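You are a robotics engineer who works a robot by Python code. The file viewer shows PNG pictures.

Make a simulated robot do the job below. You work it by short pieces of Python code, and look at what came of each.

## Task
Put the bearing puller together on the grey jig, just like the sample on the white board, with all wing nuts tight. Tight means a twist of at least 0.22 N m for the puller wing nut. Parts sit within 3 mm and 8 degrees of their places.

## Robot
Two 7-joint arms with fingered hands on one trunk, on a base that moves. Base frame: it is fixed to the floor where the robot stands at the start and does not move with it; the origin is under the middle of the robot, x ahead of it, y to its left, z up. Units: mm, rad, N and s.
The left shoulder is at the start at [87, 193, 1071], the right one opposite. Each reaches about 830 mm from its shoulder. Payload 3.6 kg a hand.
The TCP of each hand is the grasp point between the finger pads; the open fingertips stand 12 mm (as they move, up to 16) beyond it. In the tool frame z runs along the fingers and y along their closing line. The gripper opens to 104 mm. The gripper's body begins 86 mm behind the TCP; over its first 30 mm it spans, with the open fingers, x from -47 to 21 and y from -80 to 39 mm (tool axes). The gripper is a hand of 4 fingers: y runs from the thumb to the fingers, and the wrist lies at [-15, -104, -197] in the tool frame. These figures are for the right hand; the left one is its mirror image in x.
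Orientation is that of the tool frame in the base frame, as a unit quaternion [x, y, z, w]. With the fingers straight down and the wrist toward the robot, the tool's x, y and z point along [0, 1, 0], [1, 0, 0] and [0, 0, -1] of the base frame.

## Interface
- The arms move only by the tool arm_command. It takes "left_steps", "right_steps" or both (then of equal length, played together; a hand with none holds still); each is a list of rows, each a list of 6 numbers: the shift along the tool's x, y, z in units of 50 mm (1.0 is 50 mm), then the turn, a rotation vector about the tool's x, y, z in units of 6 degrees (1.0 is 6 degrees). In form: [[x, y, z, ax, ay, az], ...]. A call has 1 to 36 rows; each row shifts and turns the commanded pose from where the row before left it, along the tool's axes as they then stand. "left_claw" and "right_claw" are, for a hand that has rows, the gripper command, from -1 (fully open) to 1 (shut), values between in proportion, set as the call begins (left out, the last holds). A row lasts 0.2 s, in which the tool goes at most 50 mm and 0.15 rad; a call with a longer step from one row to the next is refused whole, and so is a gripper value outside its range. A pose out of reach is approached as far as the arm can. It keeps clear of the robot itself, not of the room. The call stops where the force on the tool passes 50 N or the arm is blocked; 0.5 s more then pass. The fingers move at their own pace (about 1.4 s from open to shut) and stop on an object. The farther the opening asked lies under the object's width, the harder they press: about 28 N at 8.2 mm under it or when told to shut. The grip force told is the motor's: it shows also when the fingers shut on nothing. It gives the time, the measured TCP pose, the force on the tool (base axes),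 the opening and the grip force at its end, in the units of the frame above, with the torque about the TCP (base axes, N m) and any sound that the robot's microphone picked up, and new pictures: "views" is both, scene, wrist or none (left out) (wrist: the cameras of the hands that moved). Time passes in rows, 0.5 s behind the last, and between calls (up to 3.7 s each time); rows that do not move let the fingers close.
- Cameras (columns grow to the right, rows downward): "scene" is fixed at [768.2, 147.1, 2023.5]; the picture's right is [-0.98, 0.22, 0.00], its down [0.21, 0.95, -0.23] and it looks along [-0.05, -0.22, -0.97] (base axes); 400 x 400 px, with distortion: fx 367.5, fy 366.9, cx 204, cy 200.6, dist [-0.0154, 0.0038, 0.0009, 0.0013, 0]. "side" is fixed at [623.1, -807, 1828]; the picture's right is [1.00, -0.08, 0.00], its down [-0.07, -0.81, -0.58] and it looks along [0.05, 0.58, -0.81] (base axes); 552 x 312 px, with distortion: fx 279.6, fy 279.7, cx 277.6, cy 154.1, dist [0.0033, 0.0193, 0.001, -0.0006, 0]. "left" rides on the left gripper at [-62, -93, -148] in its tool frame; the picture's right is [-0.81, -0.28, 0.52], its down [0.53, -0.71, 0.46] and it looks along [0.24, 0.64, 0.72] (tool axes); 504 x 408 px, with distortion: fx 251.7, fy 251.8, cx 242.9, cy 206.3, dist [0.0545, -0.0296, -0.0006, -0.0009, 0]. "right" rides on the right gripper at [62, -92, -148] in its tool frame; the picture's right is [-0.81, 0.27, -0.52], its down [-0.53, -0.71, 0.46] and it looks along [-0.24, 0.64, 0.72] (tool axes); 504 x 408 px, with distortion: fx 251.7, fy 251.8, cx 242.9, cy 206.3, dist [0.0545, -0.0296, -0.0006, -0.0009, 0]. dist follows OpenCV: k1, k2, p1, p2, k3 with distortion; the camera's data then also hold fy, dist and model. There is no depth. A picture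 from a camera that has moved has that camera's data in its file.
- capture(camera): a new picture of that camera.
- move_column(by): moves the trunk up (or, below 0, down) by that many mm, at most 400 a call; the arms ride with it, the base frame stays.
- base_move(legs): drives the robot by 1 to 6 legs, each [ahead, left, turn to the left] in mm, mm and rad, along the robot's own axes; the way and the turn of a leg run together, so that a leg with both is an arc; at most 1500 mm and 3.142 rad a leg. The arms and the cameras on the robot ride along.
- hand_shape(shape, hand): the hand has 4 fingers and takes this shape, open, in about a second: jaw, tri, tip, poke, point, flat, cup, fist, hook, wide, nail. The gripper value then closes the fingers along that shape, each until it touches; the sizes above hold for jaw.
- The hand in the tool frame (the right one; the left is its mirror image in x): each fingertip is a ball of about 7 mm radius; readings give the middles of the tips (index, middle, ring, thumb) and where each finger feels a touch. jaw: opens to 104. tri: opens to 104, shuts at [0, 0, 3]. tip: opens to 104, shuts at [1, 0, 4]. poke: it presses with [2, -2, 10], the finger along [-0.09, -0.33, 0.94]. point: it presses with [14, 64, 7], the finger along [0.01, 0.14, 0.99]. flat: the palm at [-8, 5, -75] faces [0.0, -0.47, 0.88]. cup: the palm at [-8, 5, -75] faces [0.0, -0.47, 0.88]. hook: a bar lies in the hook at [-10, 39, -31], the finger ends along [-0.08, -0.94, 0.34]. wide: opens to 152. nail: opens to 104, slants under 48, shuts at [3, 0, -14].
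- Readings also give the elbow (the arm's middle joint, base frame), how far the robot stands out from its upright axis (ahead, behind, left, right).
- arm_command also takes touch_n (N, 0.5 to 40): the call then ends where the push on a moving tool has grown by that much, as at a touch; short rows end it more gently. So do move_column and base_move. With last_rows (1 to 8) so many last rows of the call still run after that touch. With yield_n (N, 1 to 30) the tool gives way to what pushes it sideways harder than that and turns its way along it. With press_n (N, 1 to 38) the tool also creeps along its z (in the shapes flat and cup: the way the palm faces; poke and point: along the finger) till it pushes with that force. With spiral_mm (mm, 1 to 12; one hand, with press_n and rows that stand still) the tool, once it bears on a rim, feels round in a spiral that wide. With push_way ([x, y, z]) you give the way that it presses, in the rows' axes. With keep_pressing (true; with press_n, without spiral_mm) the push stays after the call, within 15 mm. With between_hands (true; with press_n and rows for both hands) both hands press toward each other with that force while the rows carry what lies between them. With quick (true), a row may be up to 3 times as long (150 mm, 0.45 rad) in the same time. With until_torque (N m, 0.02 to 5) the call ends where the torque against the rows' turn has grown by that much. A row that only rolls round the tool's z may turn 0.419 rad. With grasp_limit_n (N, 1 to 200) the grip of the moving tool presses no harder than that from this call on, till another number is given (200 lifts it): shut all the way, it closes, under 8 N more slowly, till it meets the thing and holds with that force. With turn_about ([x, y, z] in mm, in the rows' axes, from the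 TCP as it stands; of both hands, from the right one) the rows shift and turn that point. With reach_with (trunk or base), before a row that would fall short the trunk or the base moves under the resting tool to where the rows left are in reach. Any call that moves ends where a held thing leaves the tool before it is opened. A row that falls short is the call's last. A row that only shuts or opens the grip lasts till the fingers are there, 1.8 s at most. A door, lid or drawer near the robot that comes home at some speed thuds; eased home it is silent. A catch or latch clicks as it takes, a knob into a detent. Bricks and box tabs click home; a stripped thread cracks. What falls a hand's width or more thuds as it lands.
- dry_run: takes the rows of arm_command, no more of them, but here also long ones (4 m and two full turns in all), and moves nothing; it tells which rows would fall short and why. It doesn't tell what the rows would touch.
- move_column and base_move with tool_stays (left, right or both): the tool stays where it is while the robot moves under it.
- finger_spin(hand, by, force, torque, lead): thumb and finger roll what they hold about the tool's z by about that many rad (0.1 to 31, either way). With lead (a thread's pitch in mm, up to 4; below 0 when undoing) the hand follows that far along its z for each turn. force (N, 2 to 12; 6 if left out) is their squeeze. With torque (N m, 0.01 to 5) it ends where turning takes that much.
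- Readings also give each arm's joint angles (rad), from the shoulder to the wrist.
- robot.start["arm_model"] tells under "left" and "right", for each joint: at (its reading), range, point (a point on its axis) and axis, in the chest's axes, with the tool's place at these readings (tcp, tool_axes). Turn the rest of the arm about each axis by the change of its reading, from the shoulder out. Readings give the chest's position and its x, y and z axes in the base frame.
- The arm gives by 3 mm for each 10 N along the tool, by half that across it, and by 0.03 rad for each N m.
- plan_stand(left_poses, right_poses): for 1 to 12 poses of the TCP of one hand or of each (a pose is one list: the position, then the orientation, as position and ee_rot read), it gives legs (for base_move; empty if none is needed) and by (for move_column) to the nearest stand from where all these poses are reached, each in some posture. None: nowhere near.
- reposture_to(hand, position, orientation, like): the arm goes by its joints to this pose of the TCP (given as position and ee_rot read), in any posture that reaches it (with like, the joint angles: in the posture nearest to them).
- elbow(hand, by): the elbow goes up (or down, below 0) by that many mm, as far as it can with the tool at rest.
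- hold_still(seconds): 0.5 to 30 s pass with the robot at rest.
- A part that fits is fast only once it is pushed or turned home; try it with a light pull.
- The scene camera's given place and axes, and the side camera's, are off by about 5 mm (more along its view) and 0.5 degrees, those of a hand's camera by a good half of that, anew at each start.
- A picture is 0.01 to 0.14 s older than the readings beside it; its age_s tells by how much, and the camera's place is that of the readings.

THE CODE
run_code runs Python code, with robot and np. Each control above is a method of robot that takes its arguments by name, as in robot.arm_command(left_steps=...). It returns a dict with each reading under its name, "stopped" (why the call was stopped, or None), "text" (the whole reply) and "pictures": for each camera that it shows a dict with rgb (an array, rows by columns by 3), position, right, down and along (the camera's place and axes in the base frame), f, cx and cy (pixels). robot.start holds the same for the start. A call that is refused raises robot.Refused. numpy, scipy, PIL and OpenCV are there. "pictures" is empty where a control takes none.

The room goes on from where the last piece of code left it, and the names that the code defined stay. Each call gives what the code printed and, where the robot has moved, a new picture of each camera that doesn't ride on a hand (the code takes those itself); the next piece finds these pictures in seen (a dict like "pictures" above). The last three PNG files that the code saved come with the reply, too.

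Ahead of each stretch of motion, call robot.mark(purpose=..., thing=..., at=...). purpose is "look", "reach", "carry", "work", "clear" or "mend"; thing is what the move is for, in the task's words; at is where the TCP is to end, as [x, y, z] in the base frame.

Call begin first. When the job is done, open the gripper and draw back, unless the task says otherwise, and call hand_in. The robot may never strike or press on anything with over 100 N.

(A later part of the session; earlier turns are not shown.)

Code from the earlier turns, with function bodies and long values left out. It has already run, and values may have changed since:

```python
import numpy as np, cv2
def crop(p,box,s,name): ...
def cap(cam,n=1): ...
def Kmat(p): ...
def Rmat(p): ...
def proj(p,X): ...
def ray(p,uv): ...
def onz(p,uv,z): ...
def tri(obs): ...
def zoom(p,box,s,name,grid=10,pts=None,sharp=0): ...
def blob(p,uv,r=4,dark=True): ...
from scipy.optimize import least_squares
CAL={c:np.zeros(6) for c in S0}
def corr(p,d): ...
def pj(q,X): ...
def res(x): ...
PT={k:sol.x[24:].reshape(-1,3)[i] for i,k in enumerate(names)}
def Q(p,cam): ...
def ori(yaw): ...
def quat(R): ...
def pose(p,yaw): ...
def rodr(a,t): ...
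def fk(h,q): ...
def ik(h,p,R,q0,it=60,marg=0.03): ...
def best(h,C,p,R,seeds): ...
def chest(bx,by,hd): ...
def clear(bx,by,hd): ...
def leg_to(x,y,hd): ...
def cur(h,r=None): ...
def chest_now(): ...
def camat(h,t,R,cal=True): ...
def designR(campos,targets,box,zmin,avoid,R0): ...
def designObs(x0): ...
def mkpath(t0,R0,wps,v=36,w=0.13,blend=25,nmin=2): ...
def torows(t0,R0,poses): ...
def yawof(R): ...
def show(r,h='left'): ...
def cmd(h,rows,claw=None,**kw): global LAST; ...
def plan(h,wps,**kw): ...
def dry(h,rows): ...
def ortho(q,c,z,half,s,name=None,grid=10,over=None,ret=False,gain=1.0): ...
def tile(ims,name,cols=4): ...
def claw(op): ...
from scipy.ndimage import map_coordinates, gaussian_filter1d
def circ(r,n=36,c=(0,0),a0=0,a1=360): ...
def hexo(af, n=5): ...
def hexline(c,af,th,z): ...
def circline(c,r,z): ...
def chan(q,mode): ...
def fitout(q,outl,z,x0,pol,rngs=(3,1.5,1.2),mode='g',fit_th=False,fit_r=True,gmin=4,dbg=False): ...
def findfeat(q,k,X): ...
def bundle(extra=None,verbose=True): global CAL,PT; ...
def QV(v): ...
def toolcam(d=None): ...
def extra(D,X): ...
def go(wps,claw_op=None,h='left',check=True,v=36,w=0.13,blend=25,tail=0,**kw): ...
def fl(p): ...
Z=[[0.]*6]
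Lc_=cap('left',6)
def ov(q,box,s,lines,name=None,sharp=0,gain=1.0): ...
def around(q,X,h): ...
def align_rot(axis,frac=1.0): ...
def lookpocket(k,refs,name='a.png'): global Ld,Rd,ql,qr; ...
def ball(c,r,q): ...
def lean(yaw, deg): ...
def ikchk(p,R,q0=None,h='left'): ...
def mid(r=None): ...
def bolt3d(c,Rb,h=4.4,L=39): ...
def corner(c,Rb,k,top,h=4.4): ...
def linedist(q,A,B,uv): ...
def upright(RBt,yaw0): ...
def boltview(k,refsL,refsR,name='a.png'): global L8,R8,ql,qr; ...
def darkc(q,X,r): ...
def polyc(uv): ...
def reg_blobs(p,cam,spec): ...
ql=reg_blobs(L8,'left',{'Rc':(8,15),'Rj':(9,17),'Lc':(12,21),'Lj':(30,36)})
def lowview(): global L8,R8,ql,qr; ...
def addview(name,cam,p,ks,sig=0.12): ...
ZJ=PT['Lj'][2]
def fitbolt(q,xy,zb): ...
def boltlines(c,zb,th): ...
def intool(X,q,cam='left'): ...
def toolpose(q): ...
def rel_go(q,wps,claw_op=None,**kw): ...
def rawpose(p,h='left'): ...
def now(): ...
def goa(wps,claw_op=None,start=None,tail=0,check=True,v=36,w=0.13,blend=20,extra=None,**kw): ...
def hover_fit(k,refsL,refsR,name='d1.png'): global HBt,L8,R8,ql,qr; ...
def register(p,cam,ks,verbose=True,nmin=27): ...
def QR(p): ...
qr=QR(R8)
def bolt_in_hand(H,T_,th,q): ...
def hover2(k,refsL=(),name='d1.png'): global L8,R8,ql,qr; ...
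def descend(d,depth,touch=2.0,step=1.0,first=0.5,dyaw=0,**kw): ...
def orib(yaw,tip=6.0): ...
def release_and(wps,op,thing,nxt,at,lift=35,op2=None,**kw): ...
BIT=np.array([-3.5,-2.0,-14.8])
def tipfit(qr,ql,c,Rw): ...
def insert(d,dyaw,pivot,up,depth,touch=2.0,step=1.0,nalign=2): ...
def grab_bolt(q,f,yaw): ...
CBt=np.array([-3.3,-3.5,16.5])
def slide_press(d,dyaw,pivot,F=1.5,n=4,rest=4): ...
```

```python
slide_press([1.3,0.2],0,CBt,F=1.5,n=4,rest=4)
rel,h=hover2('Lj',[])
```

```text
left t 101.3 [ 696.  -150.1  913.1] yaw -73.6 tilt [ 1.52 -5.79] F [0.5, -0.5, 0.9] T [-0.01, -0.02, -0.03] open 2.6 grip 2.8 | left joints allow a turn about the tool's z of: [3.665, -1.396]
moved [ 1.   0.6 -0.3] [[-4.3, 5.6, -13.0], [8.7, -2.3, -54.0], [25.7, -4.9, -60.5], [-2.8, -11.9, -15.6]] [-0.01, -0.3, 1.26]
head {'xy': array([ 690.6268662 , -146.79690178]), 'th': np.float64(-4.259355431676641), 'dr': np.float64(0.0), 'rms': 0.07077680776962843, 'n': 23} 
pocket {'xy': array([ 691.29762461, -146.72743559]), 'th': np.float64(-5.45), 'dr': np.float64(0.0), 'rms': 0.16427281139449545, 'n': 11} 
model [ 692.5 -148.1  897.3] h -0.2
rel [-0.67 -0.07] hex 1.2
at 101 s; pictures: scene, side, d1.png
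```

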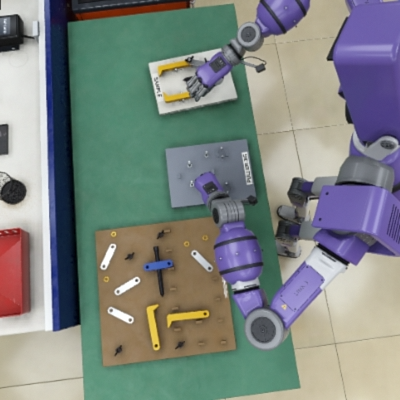

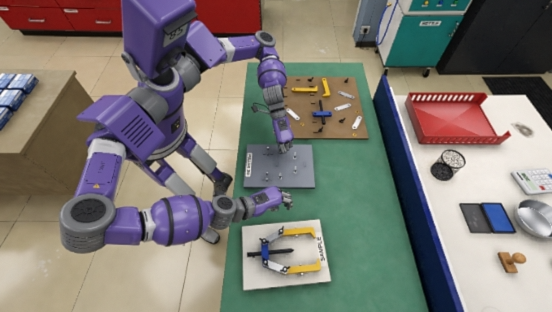

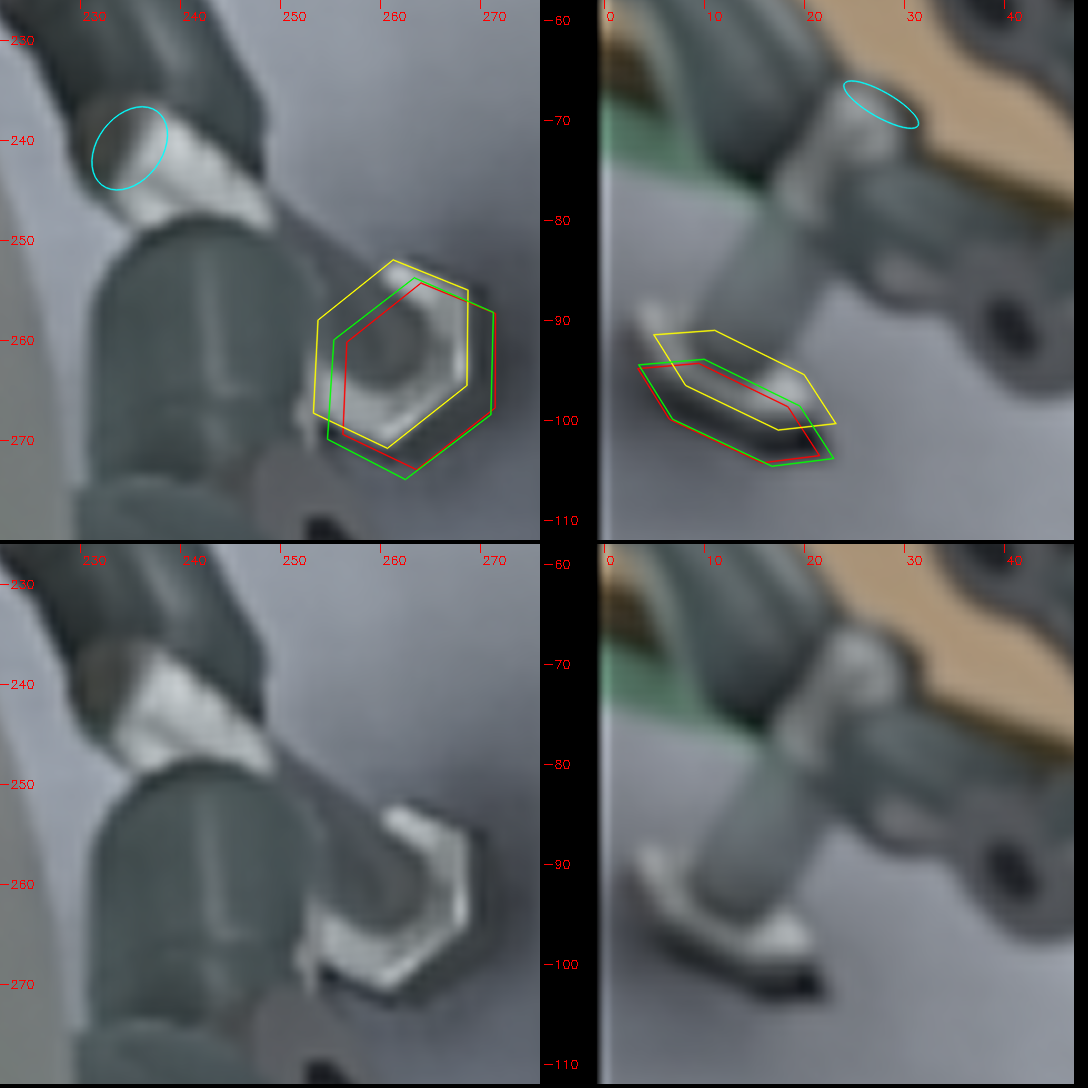

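```python
JO=(PT['Lc'][:2]+PT['Rc'][:2])/2; d=(PT['Lj']-PT['Rj'])[:2]+(PT['Lc']-PT['Rc'])[:2]; THJ=np.degrees(np.arctan2(d[1],d[0]))-90; RJ=rodr([0,0,1],np.radians(THJ))[:2,:2]
def j2w(p,z=None):
    p=np.atleast_2d(np.array(p,float)); w=p[:,:2]@RJ.T+JO; return w if z is None else np.c_[w,np.full(len(w),z)]
def w2j(p): return (np.atleast_2d(p)[:,:2]-JO)@RJ
print(THJ,JO,{k:w2j(PT[k])[0].round(1) for k in ['G1','G2','G3','G4','Lj','Lc','Rc','Rj']})
def edgepts(q,A,B,z,pol,rg=2.5,n=24,gmin=4,mode='g'):
    """edge points near the jig-frame segment A-B; pol=+1: brighter to the left of A->B; 0: any"""
    A=np.array(A,float);B=np.array(B,float); T=(B-A)/np.linalg.norm(B-A); N=np.array([-T[1],T[0]]); g=chan(q,mode) if mode!='c' else q['f32'][...,2]-q['f32'][...,1]; out=[]
    s=np.arange(-rg-.6,rg+.61,0.1)
    for a in np.linspace(0.06,0.94,n):
        P0=A+a*(B-A); uv=pj(q,j2w(P0+s[:,None]*N,z))
        if ((j2w(P0,z)[0]-q['position'])@q['along'])<20 or uv[:,0].min()<2 or uv[:,0].max()>g.shape[1]-3 or uv[:,1].min()<2 or uv[:,1].max()>g.shape[0]-3: continue
        pr=map_coordinates(g,[uv[:,1],uv[:,0]],order=1); d=gaussian_filter1d(pr,3,order=1)*10; d=np.abs(d) if pol==0 else d*pol; d[:6]=0; d[-6:]=0; k=d.argmax()
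        if d[k]<gmin or k<=6 or k>=len(s)-7: continue
        w=np.clip(d[max(k-10,0):k+11]-0.6*d[k],0,None); o=(w*s[max(k-10,0):k+11]).sum()/w.sum(); out.append((P0,N,o))
    return out
zoom(L8,(0,0,504,408),2,'d2.png',grid=50)
qq=register(Lc_,'left',['Rj']); 
ortho(ql,j2w([-85,0])[0],ZJ,(125,115),4,'d1.png',grid=20,over=[j2w([[70,100],[-200,100],[-200,-100],[70,-100],[70,100]],ZJ)])
```

```text
-5.486974730014595 [ 744.2532195  -212.87271295] {'G1': array([72.3, 99.5]), 'G2': array([-197.1,  100.1]), 'G3': array([-196.9,  -99.5]), 'G4': array([ 71.4, -99.5]), 'Lj': array([-58.,  60.]), 'Lc': array([ 0., 33.]), 'Rc': array([ -0., -33.]), 'Rj': array([-58., -60.])}
left Rj [ 0.46 -0.53] 0.1 30; -> [ 0.12  0.48 -0.19] [-0.03  0.01  0.01]
at 101 s; pictures: d2.png, d1.png
```

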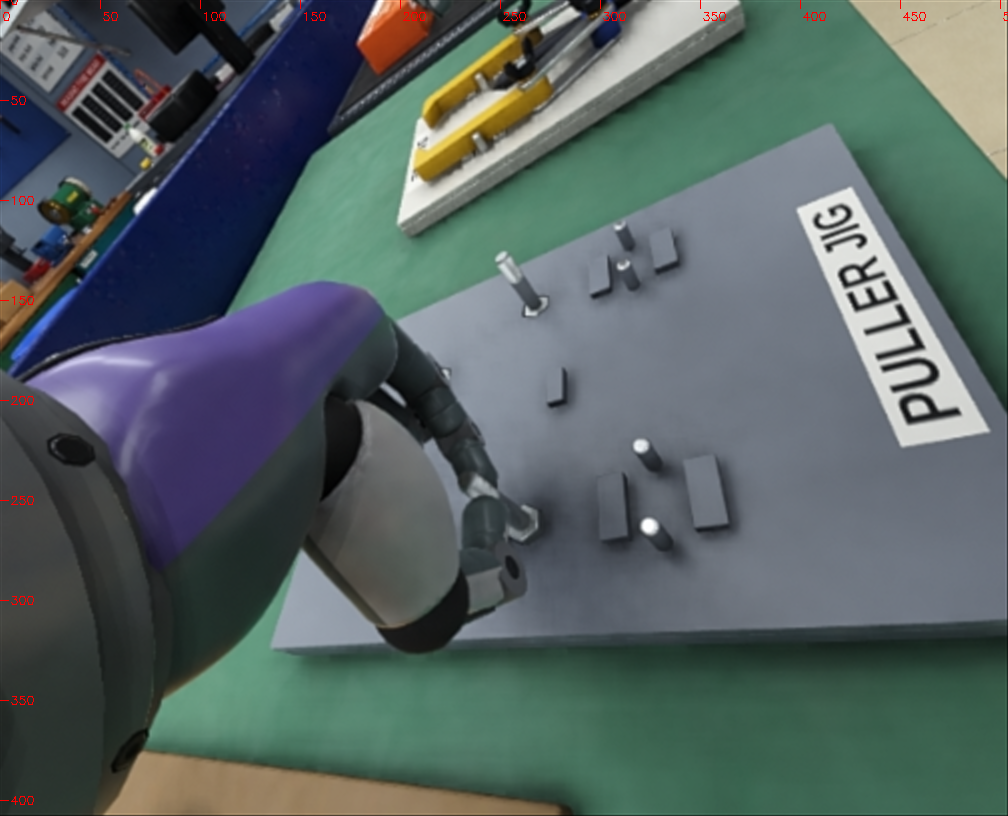

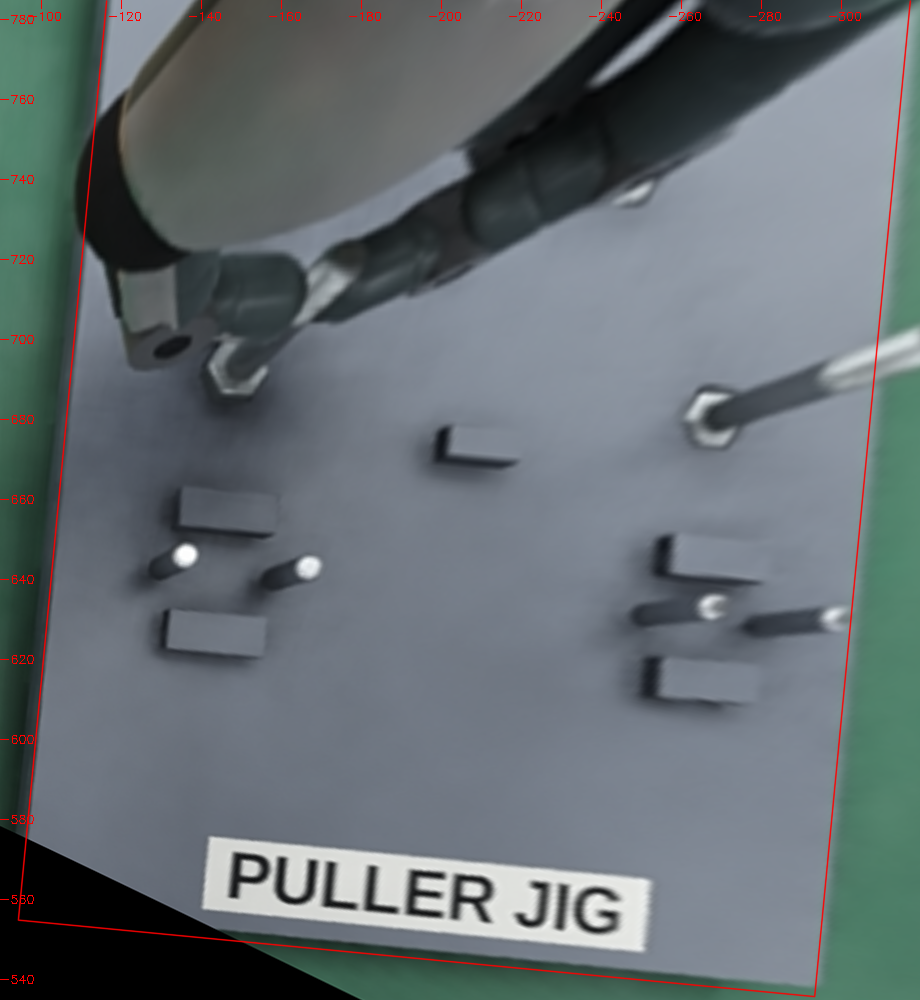

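```python
EDG={'far':((72,-100),(72,100)),'left':((72,100),(-198,100)),'near':((-198,100),(-198,-100)),'right':((-198,-100),(72,-100))}
for v in ['L2','L3','Lc_','L5','L7','La2']:
    q=QV(v); s=v
    for k,(A,B) in EDG.items():
        e=edgepts(q,A,B,ZJ,1,n=40,gmin=3,mode='b')
        if len(e)>4: o=np.array([x[2] for x in e]); s+=f' {k}:{np.median(o):.2f}({len(o)},{np.median(np.abs(o-np.median(o))):.2f})'
    print(s)
q=Q(L8,'left'); s='now'
LAB={'l1':((-175,-55),(-175,55)),'l2':((-175,55),(-193,55)),'l3':((-193,55),(-193,-55)),'l4':((-193,-55),(-175,-55))}
for k,(A,B) in {**EDG,**LAB}.items():
    e=edgepts(q,A,B,ZJ,1,n=40,gmin=3,mode='b')
    if len(e)>4: o=np.array([x[2] for x in e]); s+=f' {k}:{np.median(o):.2f}({len(o)},{np.median(np.abs(o-np.median(o))):.2f})'
print(s)
print(fitout(q,hexo(12.9),ZJ,(*PT['Rj'][:2],THJ),-1,rngs=(1.5,1,1),mode='b',fit_r=False),PT['Rj'])
```

```text
L2 far:-1.09(40,0.10) left:0.02(19,0.05) right:0.14(27,0.09)
L3 far:-1.11(40,0.12) left:0.24(24,0.04) near:-1.64(22,0.63) right:-0.24(18,0.10)
Lc_ far:-1.62(22,0.09) left:-0.70(9,0.06) near:-0.87(16,1.05) right:0.05(29,0.05)
L5 far:-1.27(24,0.07) left:-0.18(9,0.08) right:0.10(31,0.05)
L7 far:-1.07(17,0.16) left:0.20(8,0.02) near:-0.59(6,1.21) right:-0.06(30,0.05)
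La2 far:-1.11(40,0.64) left:-0.28(40,0.53) near:0.94(20,0.10) right:-0.50(30,0.64)
now far:-1.40(10,0.35) left:0.68(35,0.10) near:0.34(29,0.04) right:-1.38(36,0.31) l1:-0.33(40,0.03) l2:0.49(40,0.04) l3:0.09(40,0.05) l4:-1.38(40,0.13)
{'xy': array([ 679.99646501, -268.49000995]), 'th': np.float64(-5.486974730014595), 'dr': np.float64(0.0), 'rms': 0.1759607008839349, 'n': 24} [ 680.78635646 -267.05537913  897.40044367]
at 101 s; pictures: none, as the robot has not moved
```

```python
EDG={'far':((73.1,-100),(73.1,100)),'left':((73.1,100),(-196.9,100)),'near':((-196.9,100),(-196.9,-100)),'right':((-196.9,-100),(73.1,-100))}
def regjig(p,heads=(),lab=True,verbose=True,cam='left'):
    d=np.zeros(6)
    for rg in (3.0,1.5):
        q=corr(p,CAL[cam]+d); UV=[];PP=[];NN=[];SG=[];nm=[]
        for k,(A,B) in {**EDG,**(LAB if lab else {})}.items():
            e=edgepts(q,A,B,ZJ,1,rg=rg,n=40 if k not in('l2','l4') else 8,gmin=3,mode='b')
            if len(e)<5: continue
            o=np.array([x[2] for x in e]); tt=np.array([x[0]@[x[1][1],-x[1][0]] for x in e]); m=np.median(o); keep=np.abs(o-m)<0.9
            if keep.sum()<5 or keep.mean()<0.5: continue
            for x,kp in zip(e,keep):
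                if kp: UV.append(pj(q,j2w(x[0]+x[1]*x[2],ZJ))[0]); PP.append(x[0]); NN.append(x[1]); SG.append(0.6)
            nm.append(f'{k}{keep.sum()}')
        HU=[]
        for k in heads:
            f=fitout(q,hexo(12.9),ZJ,(*PT[k][:2],THJ),-1,rngs=(rg,1,1),mode='b',fit_r=False)
            if f and f['n']>=20: HU.append((k,pj(q,np.r_[f['xy'],ZJ])[0])); nm.append(k)
        UV=np.array(UV);PP=np.array(PP);NN=np.array(NN)
        def f(dd):
            qq=corr(p,CAL[cam]+dd); r=[((w2j(onz(qq,UV,ZJ))-PP)*NN).sum(1)/np.array(SG)] if len(UV) else []
            r+=[(onz(qq,u,ZJ)[0,:2]-PT[k][:2])/0.3 for k,u in HU]
            return np.concatenate(r+[dd[:3]/1.0,dd[3:]/0.002])
        s=least_squares(f,d,x_scale=[1,1,1,.003,.003,.003],loss='soft_l1',diff_step=None); d=s.x
    if verbose: print('reg',nm,d[:3].round(2),np.degrees(d[3:]).round(2),'rms',np.sqrt(np.mean(s.fun**2)).round(2))
    return corr(p,CAL[cam]+d)
ql=regjig(L8,heads=['Rj'],lab=False); s=''
for k,(A,B) in {**EDG,**LAB}.items():
    e=edgepts(ql,A,B,ZJ,1,n=40,gmin=3,mode='b')
    if len(e)>4: o=np.array([x[2] for x in e]); s+=f' {k}:{np.median(o):.2f}({len(o)},{np.median(np.abs(o-np.median(o))):.2f})'
print(s)
f=fitout(ql,hexo(12.9),ZJ+4.2,(690.6,-146.8,THJ),-1,rngs=(1.6,1.2,1,1),mode='b',fit_th=True,fit_r=False,gmin=5); print(f,'rel',f['xy']-PT['Lj'][:2])
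g=fitout(ql,circ(2.9),ZJ+39,f['xy'],0.0+1,rngs=(2.5,1.5,1),mode='b',gmin=3); print(g)
print(tri([(ql,np.array([232.8,240.])),(qr,np.array([28.2,68.3]))]),tri([(ql,pj(ql,np.r_[f['xy'],ZJ+4.2])[0]),(qr,np.array([12.6,93.2]))]),PT['Lj'])
```

```text
reg ['far9', 'left33', 'near30', 'right36', 'Rj'] [-0.45  0.64  0.33] [-0.09  0.05 -0.09] rms 0.48
 far:-0.11(11,0.70) left:-0.01(34,0.05) near:0.00(29,0.03) right:0.10(38,0.30) l1:-1.00(40,0.03) l2:-0.11(40,0.04) l3:0.78(40,0.02) l4:-0.51(40,0.12)
{'xy': array([ 690.97636006, -145.97750908]), 'th': np.float64(-4.13291397776574), 'dr': np.float64(0.0), 'rms': 0.08674371172113193, 'n': 24} rel [-1.2643645   1.60491624]
{'xy': array([ 693.01637361, -146.3590435 ]), 'th': np.float64(0.0), 'dr': np.float64(-0.09528443479548093), 'rms': 0.16680810072898178, 'n': 29}
(array([ 692.51345052, -146.94981822,  936.50819408]), [array([0.17, 0.04]), array([ 0.13, -0.02])]) (array([ 690.56549451, -145.40827809,  902.88173998]), [array([-0.31, -0.06]), array([-0.28,  0.02])]) [ 692.24072457 -147.58242532  897.4416125 ]
at 101 s; pictures: none, as the robot has not moved
```

```python
LAB={'l1':((-174,-55.3),(-174,55.3)),'l2':((-174,55.3),(-192.2,55.3)),'l3':((-192.2,55.3),(-192.2,-55.3)),'l4':((-192.2,-55.3),(-174,-55.3))}
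def hover3(k,heads,h=None,name='d1.png'):
    global L8,R8,ql,qr
    L8=cap('left',8); R8=cap('right',10); ql=regjig(L8,heads); qr=QR(R8); t,R=toolpose(ql); c=t+R@CBt
    if h is not None: c[2]=ZJ+h
    f=fitout(ql,hexo(12.9),c[2]+4.4,(c[0],c[1],THJ),-1,rngs=(2,1.2,1,1),mode='b',fit_th=True,fit_r=False,gmin=5)
    print('h',round(c[2]-ZJ,1),'rel',(f['xy']-PT[k][:2]).round(2),'hex',round((f['th']-THJ+30)%60-30,1),f['n'])
    ls=boltlines(f['xy'],c[2],f['th'])+[(hexline(PT[k],14,THJ,ZJ),1)]; cc=[*PT[k][:2],ZJ+18]
    tile([ov(ql,around(ql,cc,27),10,ls,gain=1.3,sharp=.4),ov(qr,around(qr,cc,27),10,ls,sharp=.7,gain=1.3),ov(ql,around(ql,cc,27),10,[],gain=1.3,sharp=.4),ov(qr,around(qr,cc,27),10,[],sharp=.7,gain=1.3)],name,cols=2)
t,R=toolpose(ql); CBt=R.T@(np.array([690.6,-145.6,ZJ-0.2])-t); print(CBt)
insert([1.6,-1.8],0,CBt,1.8,6.0,nalign=3)
hover3('Lj',['Rj'])
```

```text
[-5.13772384 -6.02462217 15.72202232]
left t 103.4 [ 697.7 -151.4  913. ] yaw -73.6 tilt [ 1.52 -5.79] F [0.1, 0.2, 0.3] T [-0.02, -0.02, 0.02] open 1.7 grip 3.7 | left joints allow a turn about the tool's z of: [3.665, -1.396] / stopped in row 8 (left hand): the force on the tool changed by as much as was asked; the commanded pose now lies on the row's line, as far along as the tool got
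moved [ 3.5 -1.4 -0.3] [[-4.6, 6.2, -12.8], [7.6, -2.9, -54.3], [25.5, -4.7, -61.7], [-2.8, -11.9, -15.6]]
reg ['far10', 'left35', 'near28', 'right36', 'l140', 'l27', 'l339', 'l48', 'Rj'] [ 0.82 -0.25  0.  ] [0.01 0.06 0.02] rms 0.32
h -0.4 rel [ 0.01 -0.07] hex 5.2 25
at 103 s; pictures: scene, side, d1.png
```

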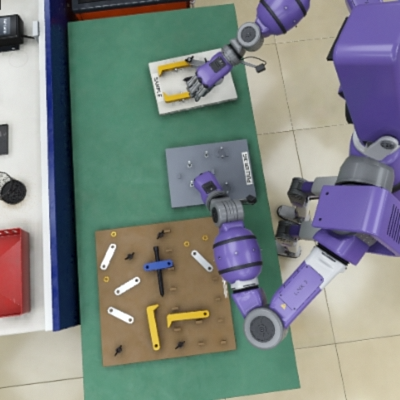

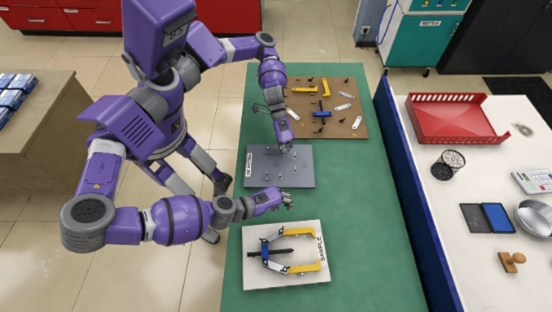

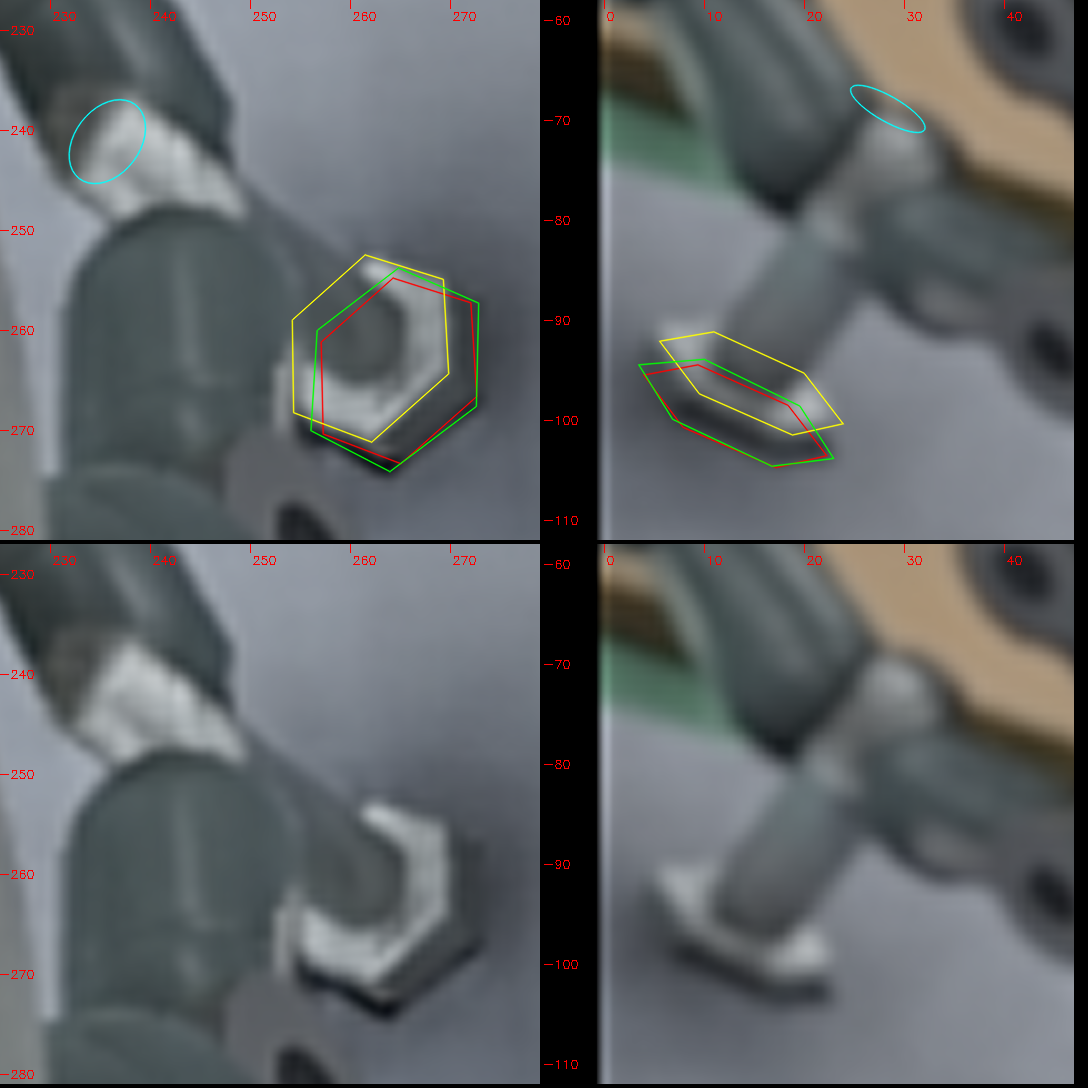

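```python
T_,e=tri([(ql,np.array([232.3,240.])),(qr,np.array([31.5,70.3]))]); print(T_.round(1),e,(T_-PT['Lj']).round(1))
slide_press([-2.0,0.5],-4.5,np.array([-3.5,-2,-14.]),F=1.2,n=4,rest=3)
hover3('Lj',['Rj'])
```

```text
[ 694.5 -149.   936.6] [array([0.28, 0.07]), array([ 0.22, -0.03])] [ 2.3 -1.4 39.2]
left t 104.9 [ 696.4 -149.8  912.6] yaw -78.3 tilt [ 1.3  -5.96] F [0.3, 0.4, 2.3] T [0.01, 0.0, -0.02] open 1.8 grip 3.5 | left joints allow a turn about the tool's z of: [3.491, -1.396]
moved [-2.9  1.5 -1.2] [[-4.6, 6.2, -12.8], [7.6, -2.9, -54.3], [25.5, -4.7, -61.7], [-2.8, -11.9, -15.6]] [0.19, -0.16, 1.25]
reg ['far11', 'left37', 'near32', 'right33', 'l140', 'l28', 'l340', 'l48', 'Rj'] [-0.44 -0.32  0.22] [0.07 0.   0.03] rms 0.35
h -0.9 rel [-1.21  0.71] hex -0.5 21
at 105 s; pictures: scene, side, d1.png
```

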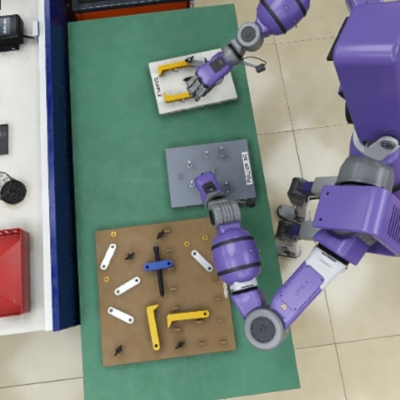

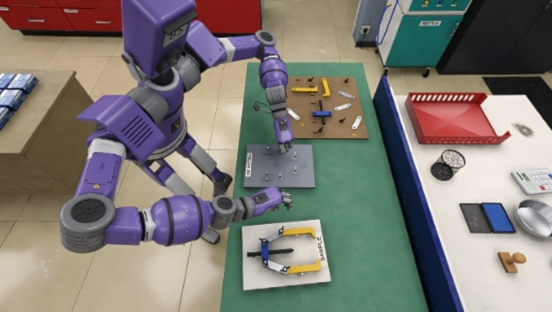

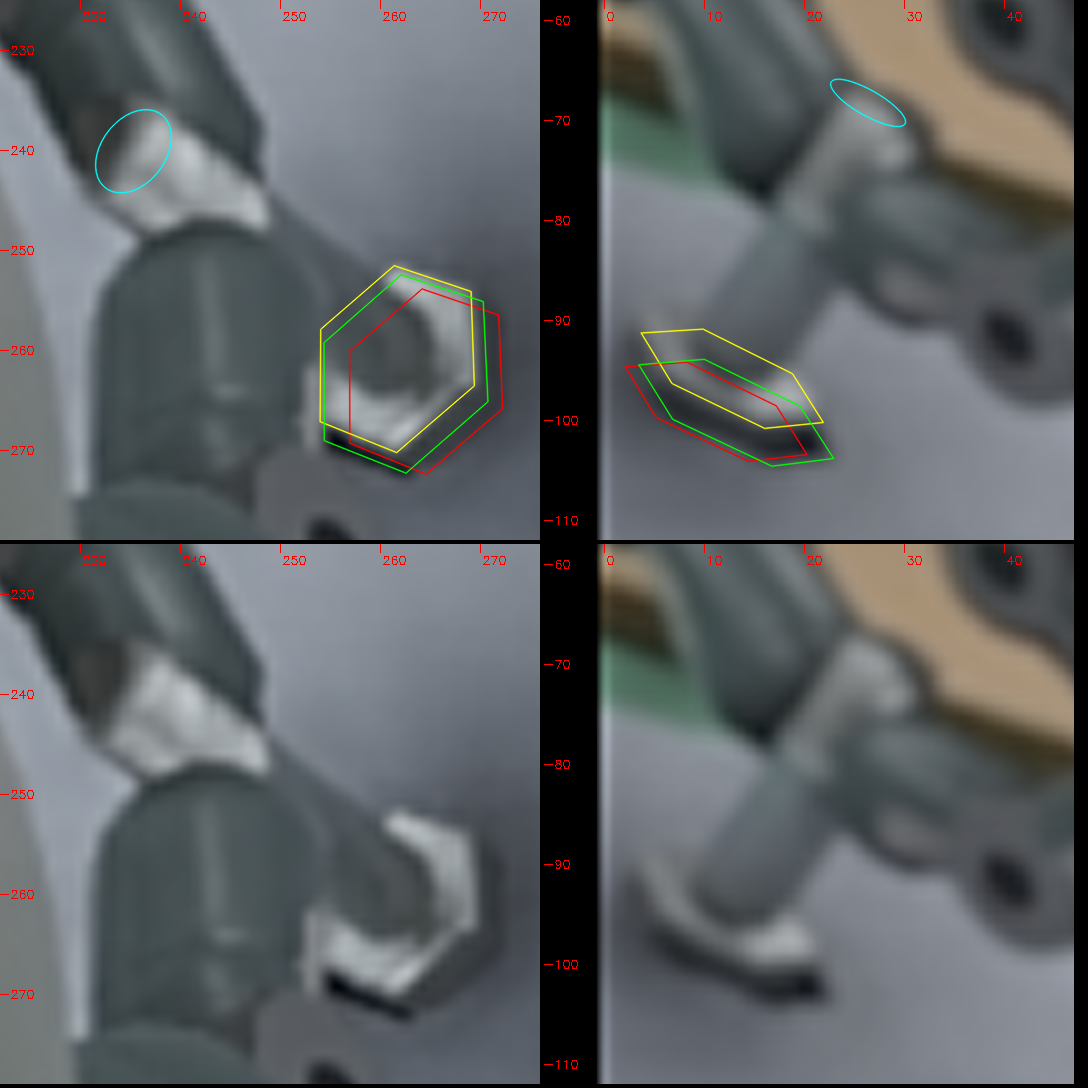

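```python
insert([2.0,-1.1],0,CBt,1.3,6.0,nalign=3)
hover3('Lj',['Rj'])
```

```text
left t 107.0 [ 698.4 -151.4  910.5] yaw -78.3 tilt [ 1.3  -5.96] F [0.0, 0.4, 0.3] T [-0.01, -0.01, 0.02] open 2.0 grip 2.8 | left joints allow a turn about the tool's z of: [3.491, -1.396] / stopped in row 8 (left hand): the force on the tool changed by as much as was asked; the commanded pose now lies on the row's line, as far along as the tool got
moved [ 2.4 -2.1 -0.6] [[-4.3, 4.6, -14.1], [7.6, -2.9, -54.3], [25.1, -5.2, -61.5], [-2.2, -12.3, -15.0]]
reg ['far12', 'left37', 'near31', 'right34', 'l140', 'l28', 'l340', 'l48', 'Rj'] [ 0.54  0.23 -0.15] [0.07 0.   0.07] rms 0.3
h -2.0 rel [ 1.31 -0.91] hex -9.9 23
at 107 s; pictures: scene, side, d1.png
```

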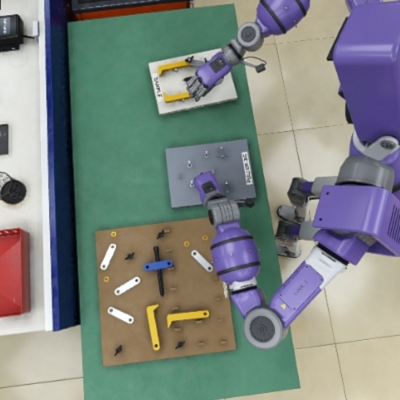

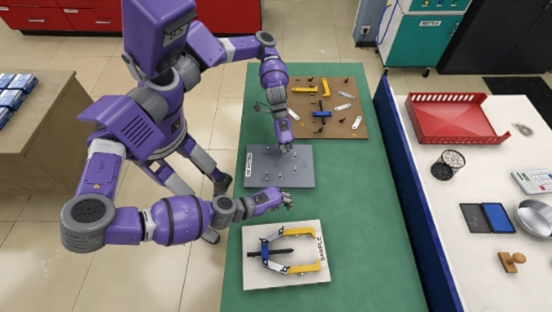

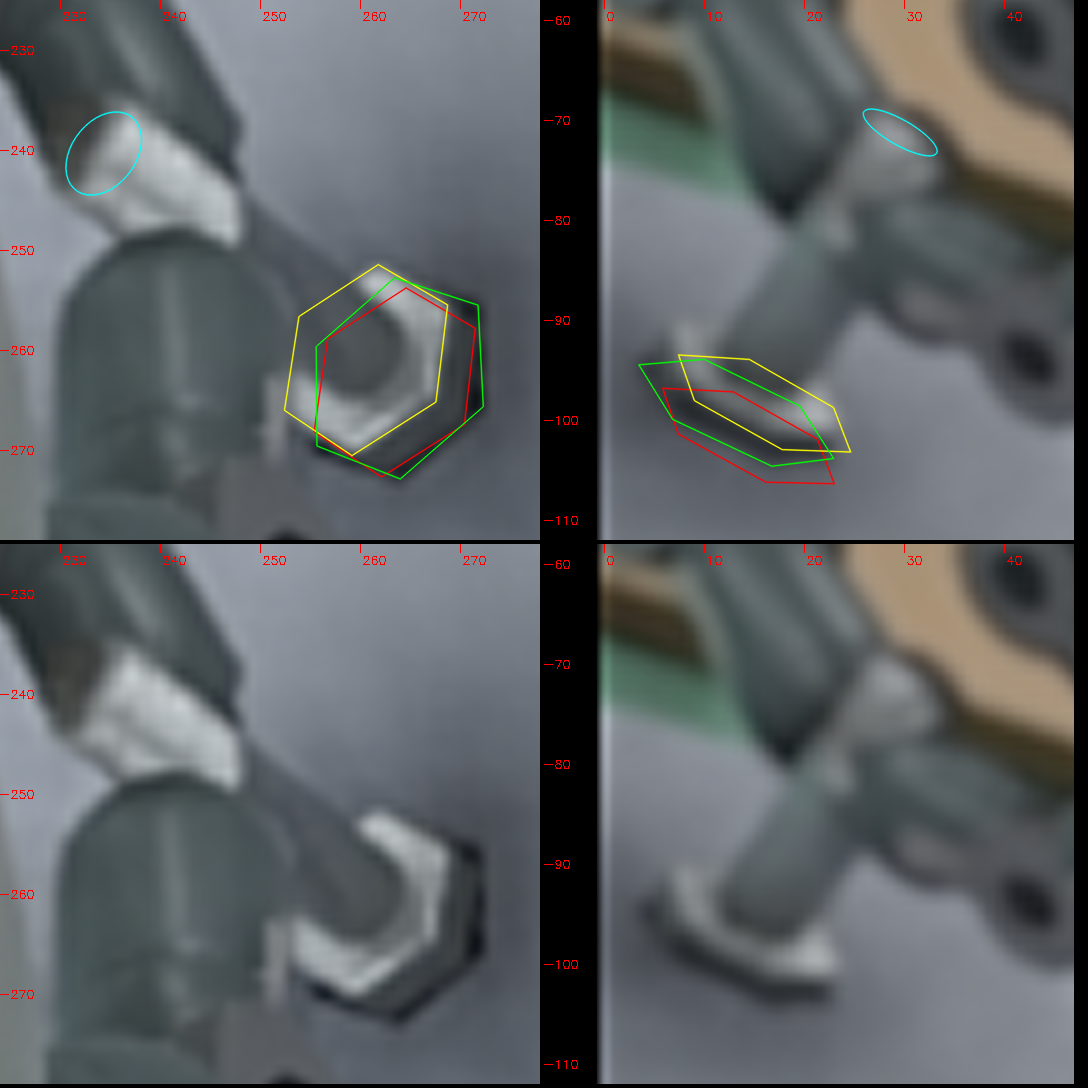

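```python
t,R=toolpose(ql); CBt=R.T@(np.r_[PT['Lj'][:2]+[0.3,0.2],ZJ-0.2]-t); print(CBt)
slide_press([-0.2,-0.1],10.5,CBt,F=1.5,n=6,rest=4)
hover3('Lj',['Rj'])
```

```text
[-5.40306868 -6.16897675 13.85289889]
left t 109.1 [ 699.9 -152.1  910.8] yaw -67.7 tilt [ 2.18 -5.75] F [-0.4, 0.6, -0.4] T [-0.01, 0.02, 0.01] open 1.9 grip 3.1 | left joints allow a turn about the tool's z of: [3.665, -1.222]
moved [ 0.5  1.  -0.9] [[-4.3, 4.6, -14.1], [9.0, -2.8, -54.7], [24.7, -4.5, -62.7], [-3.3, -12.3, -14.6]] [0.85, 0.26, 1.17]
reg ['far5', 'left32', 'near21', 'right38', 'l140', 'l25', 'l329', 'l48', 'Rj'] [-0.1   0.52  0.07] [0.05 0.   0.02] rms 0.34
h -1.1 rel [ 0.32 -0.17] hex -3.3 22
at 109 s; pictures: scene, side, d1.png
```

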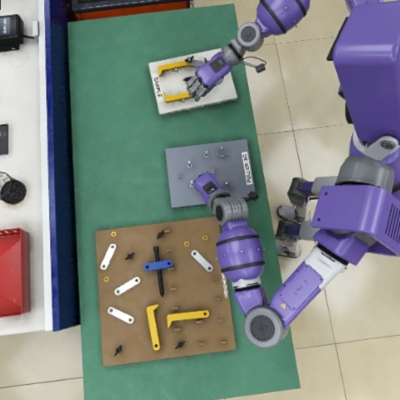

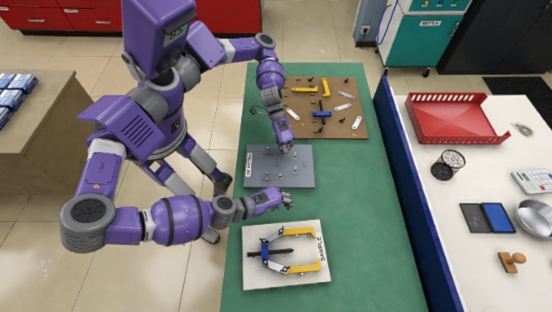

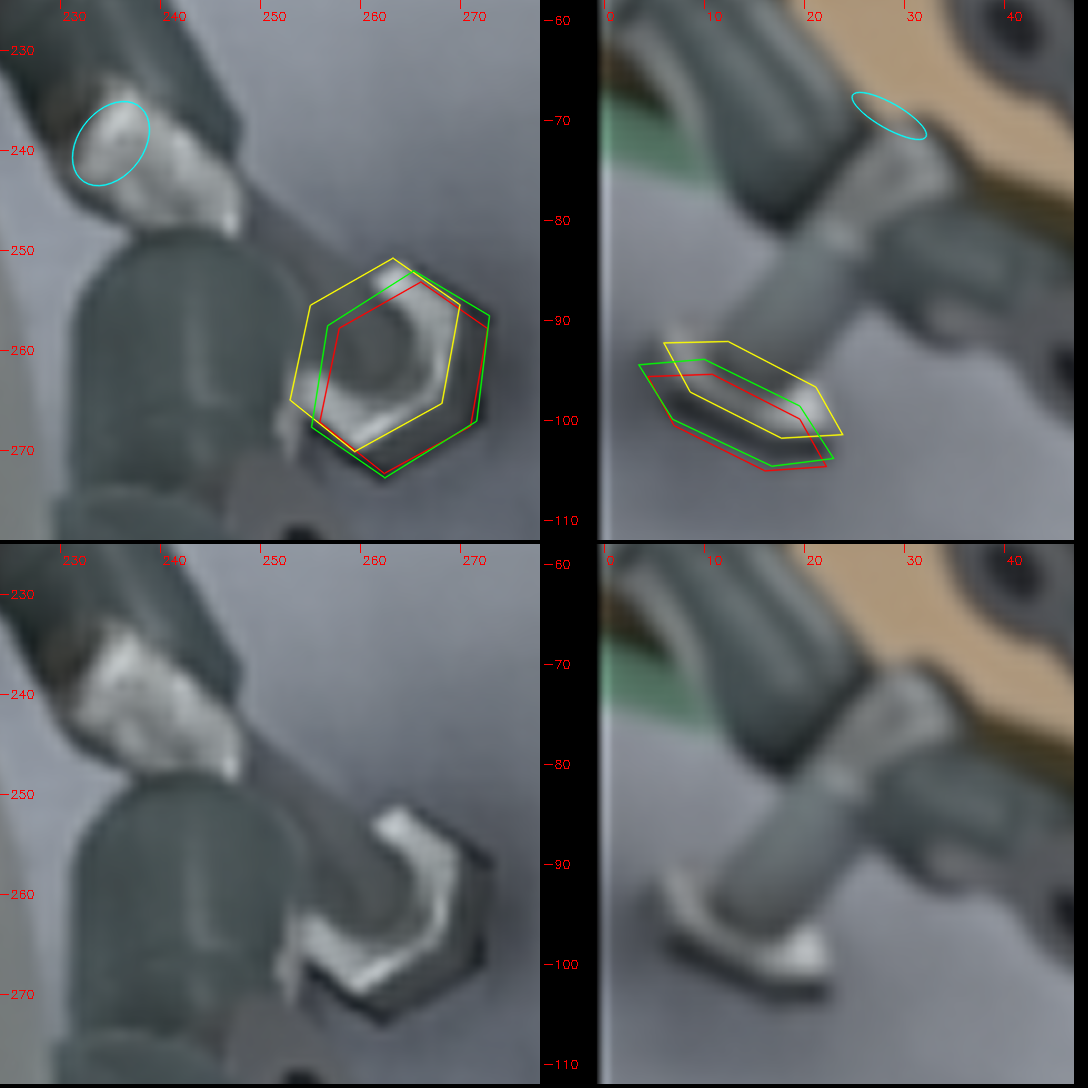

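```python
r=cmd('left',Z*2,claw=claw(15)); print(r['left_fingertips'])
hover3('Lj',['Rj'],h=-4.4)
```

```text
left t 110.8 [ 699.9 -152.2  910.6] yaw -67.7 tilt [ 2.18 -5.75] F [0.1, 0.9, -0.1] T [-0.01, 0.03, 0.03] open 15.6 grip 0.0 | left joints allow a turn about the tool's z of: [3.665, -1.222]
[[-2.9, 14.9, -14.5], [8.6, -2.5, -47.8], [24.5, -6.9, -55.3], [-3.1, -14.1, -15.6]]
reg ['left33', 'near21', 'right38', 'l140', 'l25', 'l328', 'l48', 'Rj'] [-0.14  0.51  0.06] [0.05 0.01 0.01] rms 0.31
h -4.4 rel [ 2.83 -1.54] hex 5.3 19
at 111 s; pictures: scene, side, d1.png
```

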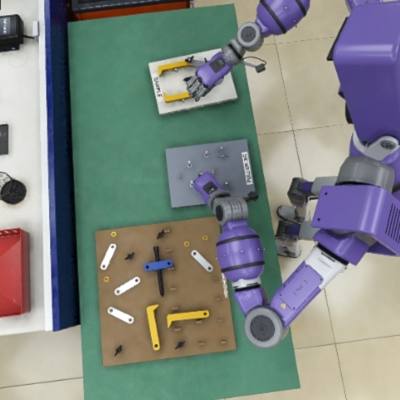

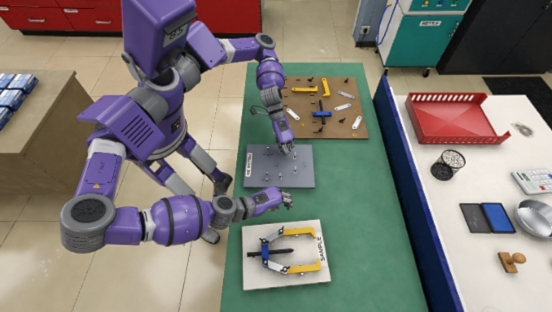

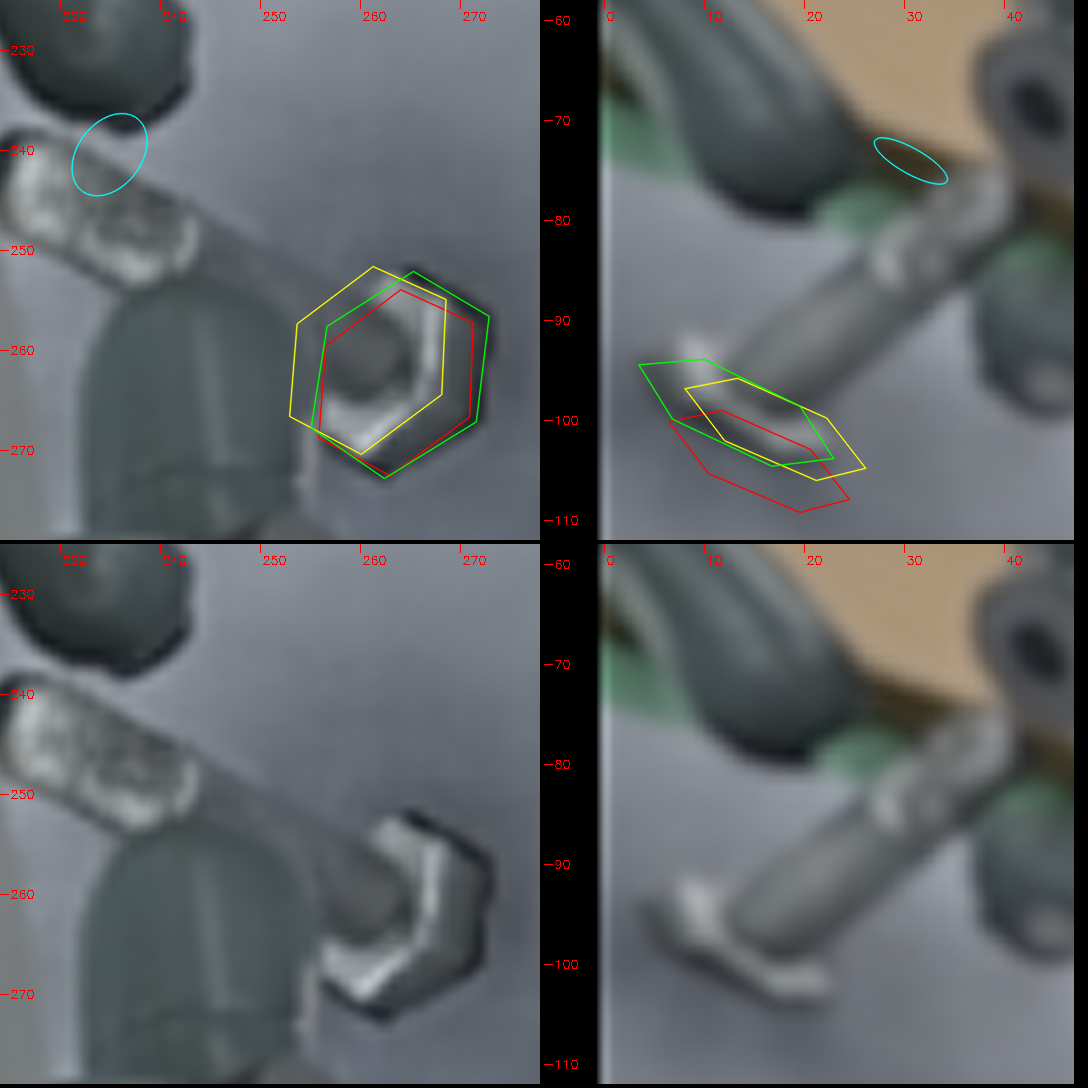

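```python
tile([ov(ql,(205,220,285,285),9,[(hexline(PT['Lj'],14,THJ,ZJ),1)],gain=1.3,sharp=.4),ov(qr,(0,62,52,112),12,[(hexline(PT['Lj'],14,THJ,ZJ),1)],sharp=.7,gain=1.3)],'d2.png')
H,e1=tri([(ql,np.array([260.3,261.3])),(qr,np.array([15.2,96.3]))]); T_,e2=tri([(ql,np.array([223.5,242.5])),(qr,np.array([40.5,75.3]))])
print(H.round(1),e1,T_.round(1),e2,'rel',(H-PT['Lj']).round(1),'axis',(T_-H).round(1),np.linalg.norm(T_-H))
```

```text
[ 693.1 -146.9  901. ] [array([0.11, 0.03]), array([ 0.1 , -0.01])] [ 703.8 -148.7  933.8] [array([-0.44, -0.14]), array([-0.34,  0.07])] rel [0.9 0.7 3.6] axis [10.6 -1.7 32.7] 34.45693759144357
at 111 s; pictures: d2.png
```

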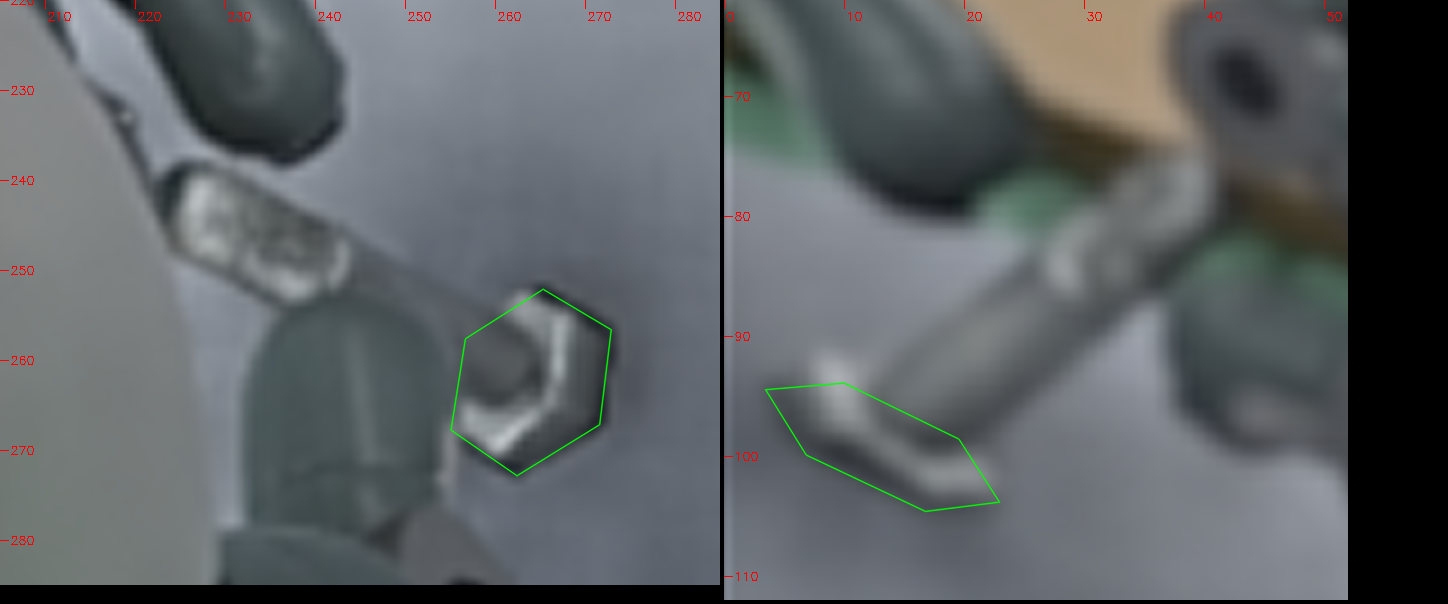

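```python
t,R=toolpose(ql); ax=(T_-H)/np.linalg.norm(T_-H); pp=H+ax*(923.5-H[2])/ax[2]; print('pinch point in tool',(R.T@(pp-t)).round(1))
robot.mark(purpose='mend',thing='fourth bolt',at=fl(pp-R@BIT))
goa([(pp-R@np.array([-3.5,-1.5,-14.8]),R)],start=(t,R),v=3,tail=1)
La=cap('left',4); q=regjig(La,['Rj']); b=intool(pp,q); print(b.round(1))
if abs(b[0]+3.5)<1.3:
    r=cmd('left',Z*2,claw=1,grasp_limit_n=4.5); print(r['left_fingertips'])
Lb=cap('left',6); qb=regjig(Lb,['Rj']); qr=QR(cap('right',8))
tile([ov(q,(205,220,285,285),7,[np.array([H,T_]),(pp[None],1)],gain=1.3,sharp=.4),ov(qb,(205,220,285,285),7,[np.array([H,T_])],gain=1.3,sharp=.4),ov(qr,(0,62,52,112),9,[np.array([H,T_])],sharp=.7,gain=1.3)],'d1.png')
```

```text
pinch point in tool [  0.9  -0.1 -12.9]
left t 112.0 [ 705.  -149.1  908.9] yaw -67.7 tilt [ 2.18 -5.75] F [0.1, 0.2, -0.4] T [0.03, 0.04, 0.06] open 15.7 grip 0.1 | left joints allow a turn about the tool's z of: [3.665, -1.222]
reg ['far6', 'left31', 'near17', 'right38', 'l140', 'l322', 'l48', 'Rj'] [-0.1   0.39  0.03] [-0.02  0.01  0.03] rms 0.39
[ -3.2  -1.  -15.2]
left t 113.5 [ 704.6 -148.9  909. ] yaw -67.7 tilt [ 2.18 -5.75] F [-1.6, 1.0, 0.6] T [-0.01, -0.01, -0.02] open 4.2 grip 4.9 | left joints allow a turn about the tool's z of: [3.665, -1.222]
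[[-4.5, 6.8, -13.4], [7.7, -3.9, -54.0], [25.4, -6.4, -61.7], [-2.5, -12.3, -14.7]]
reg ['left31', 'near17', 'right38', 'l140', 'l322', 'l48', 'Rj'] [-0.28  0.46  0.21] [0.   0.08 0.02] rms 0.37
at 114 s; pictures: scene, side, d1.png
```

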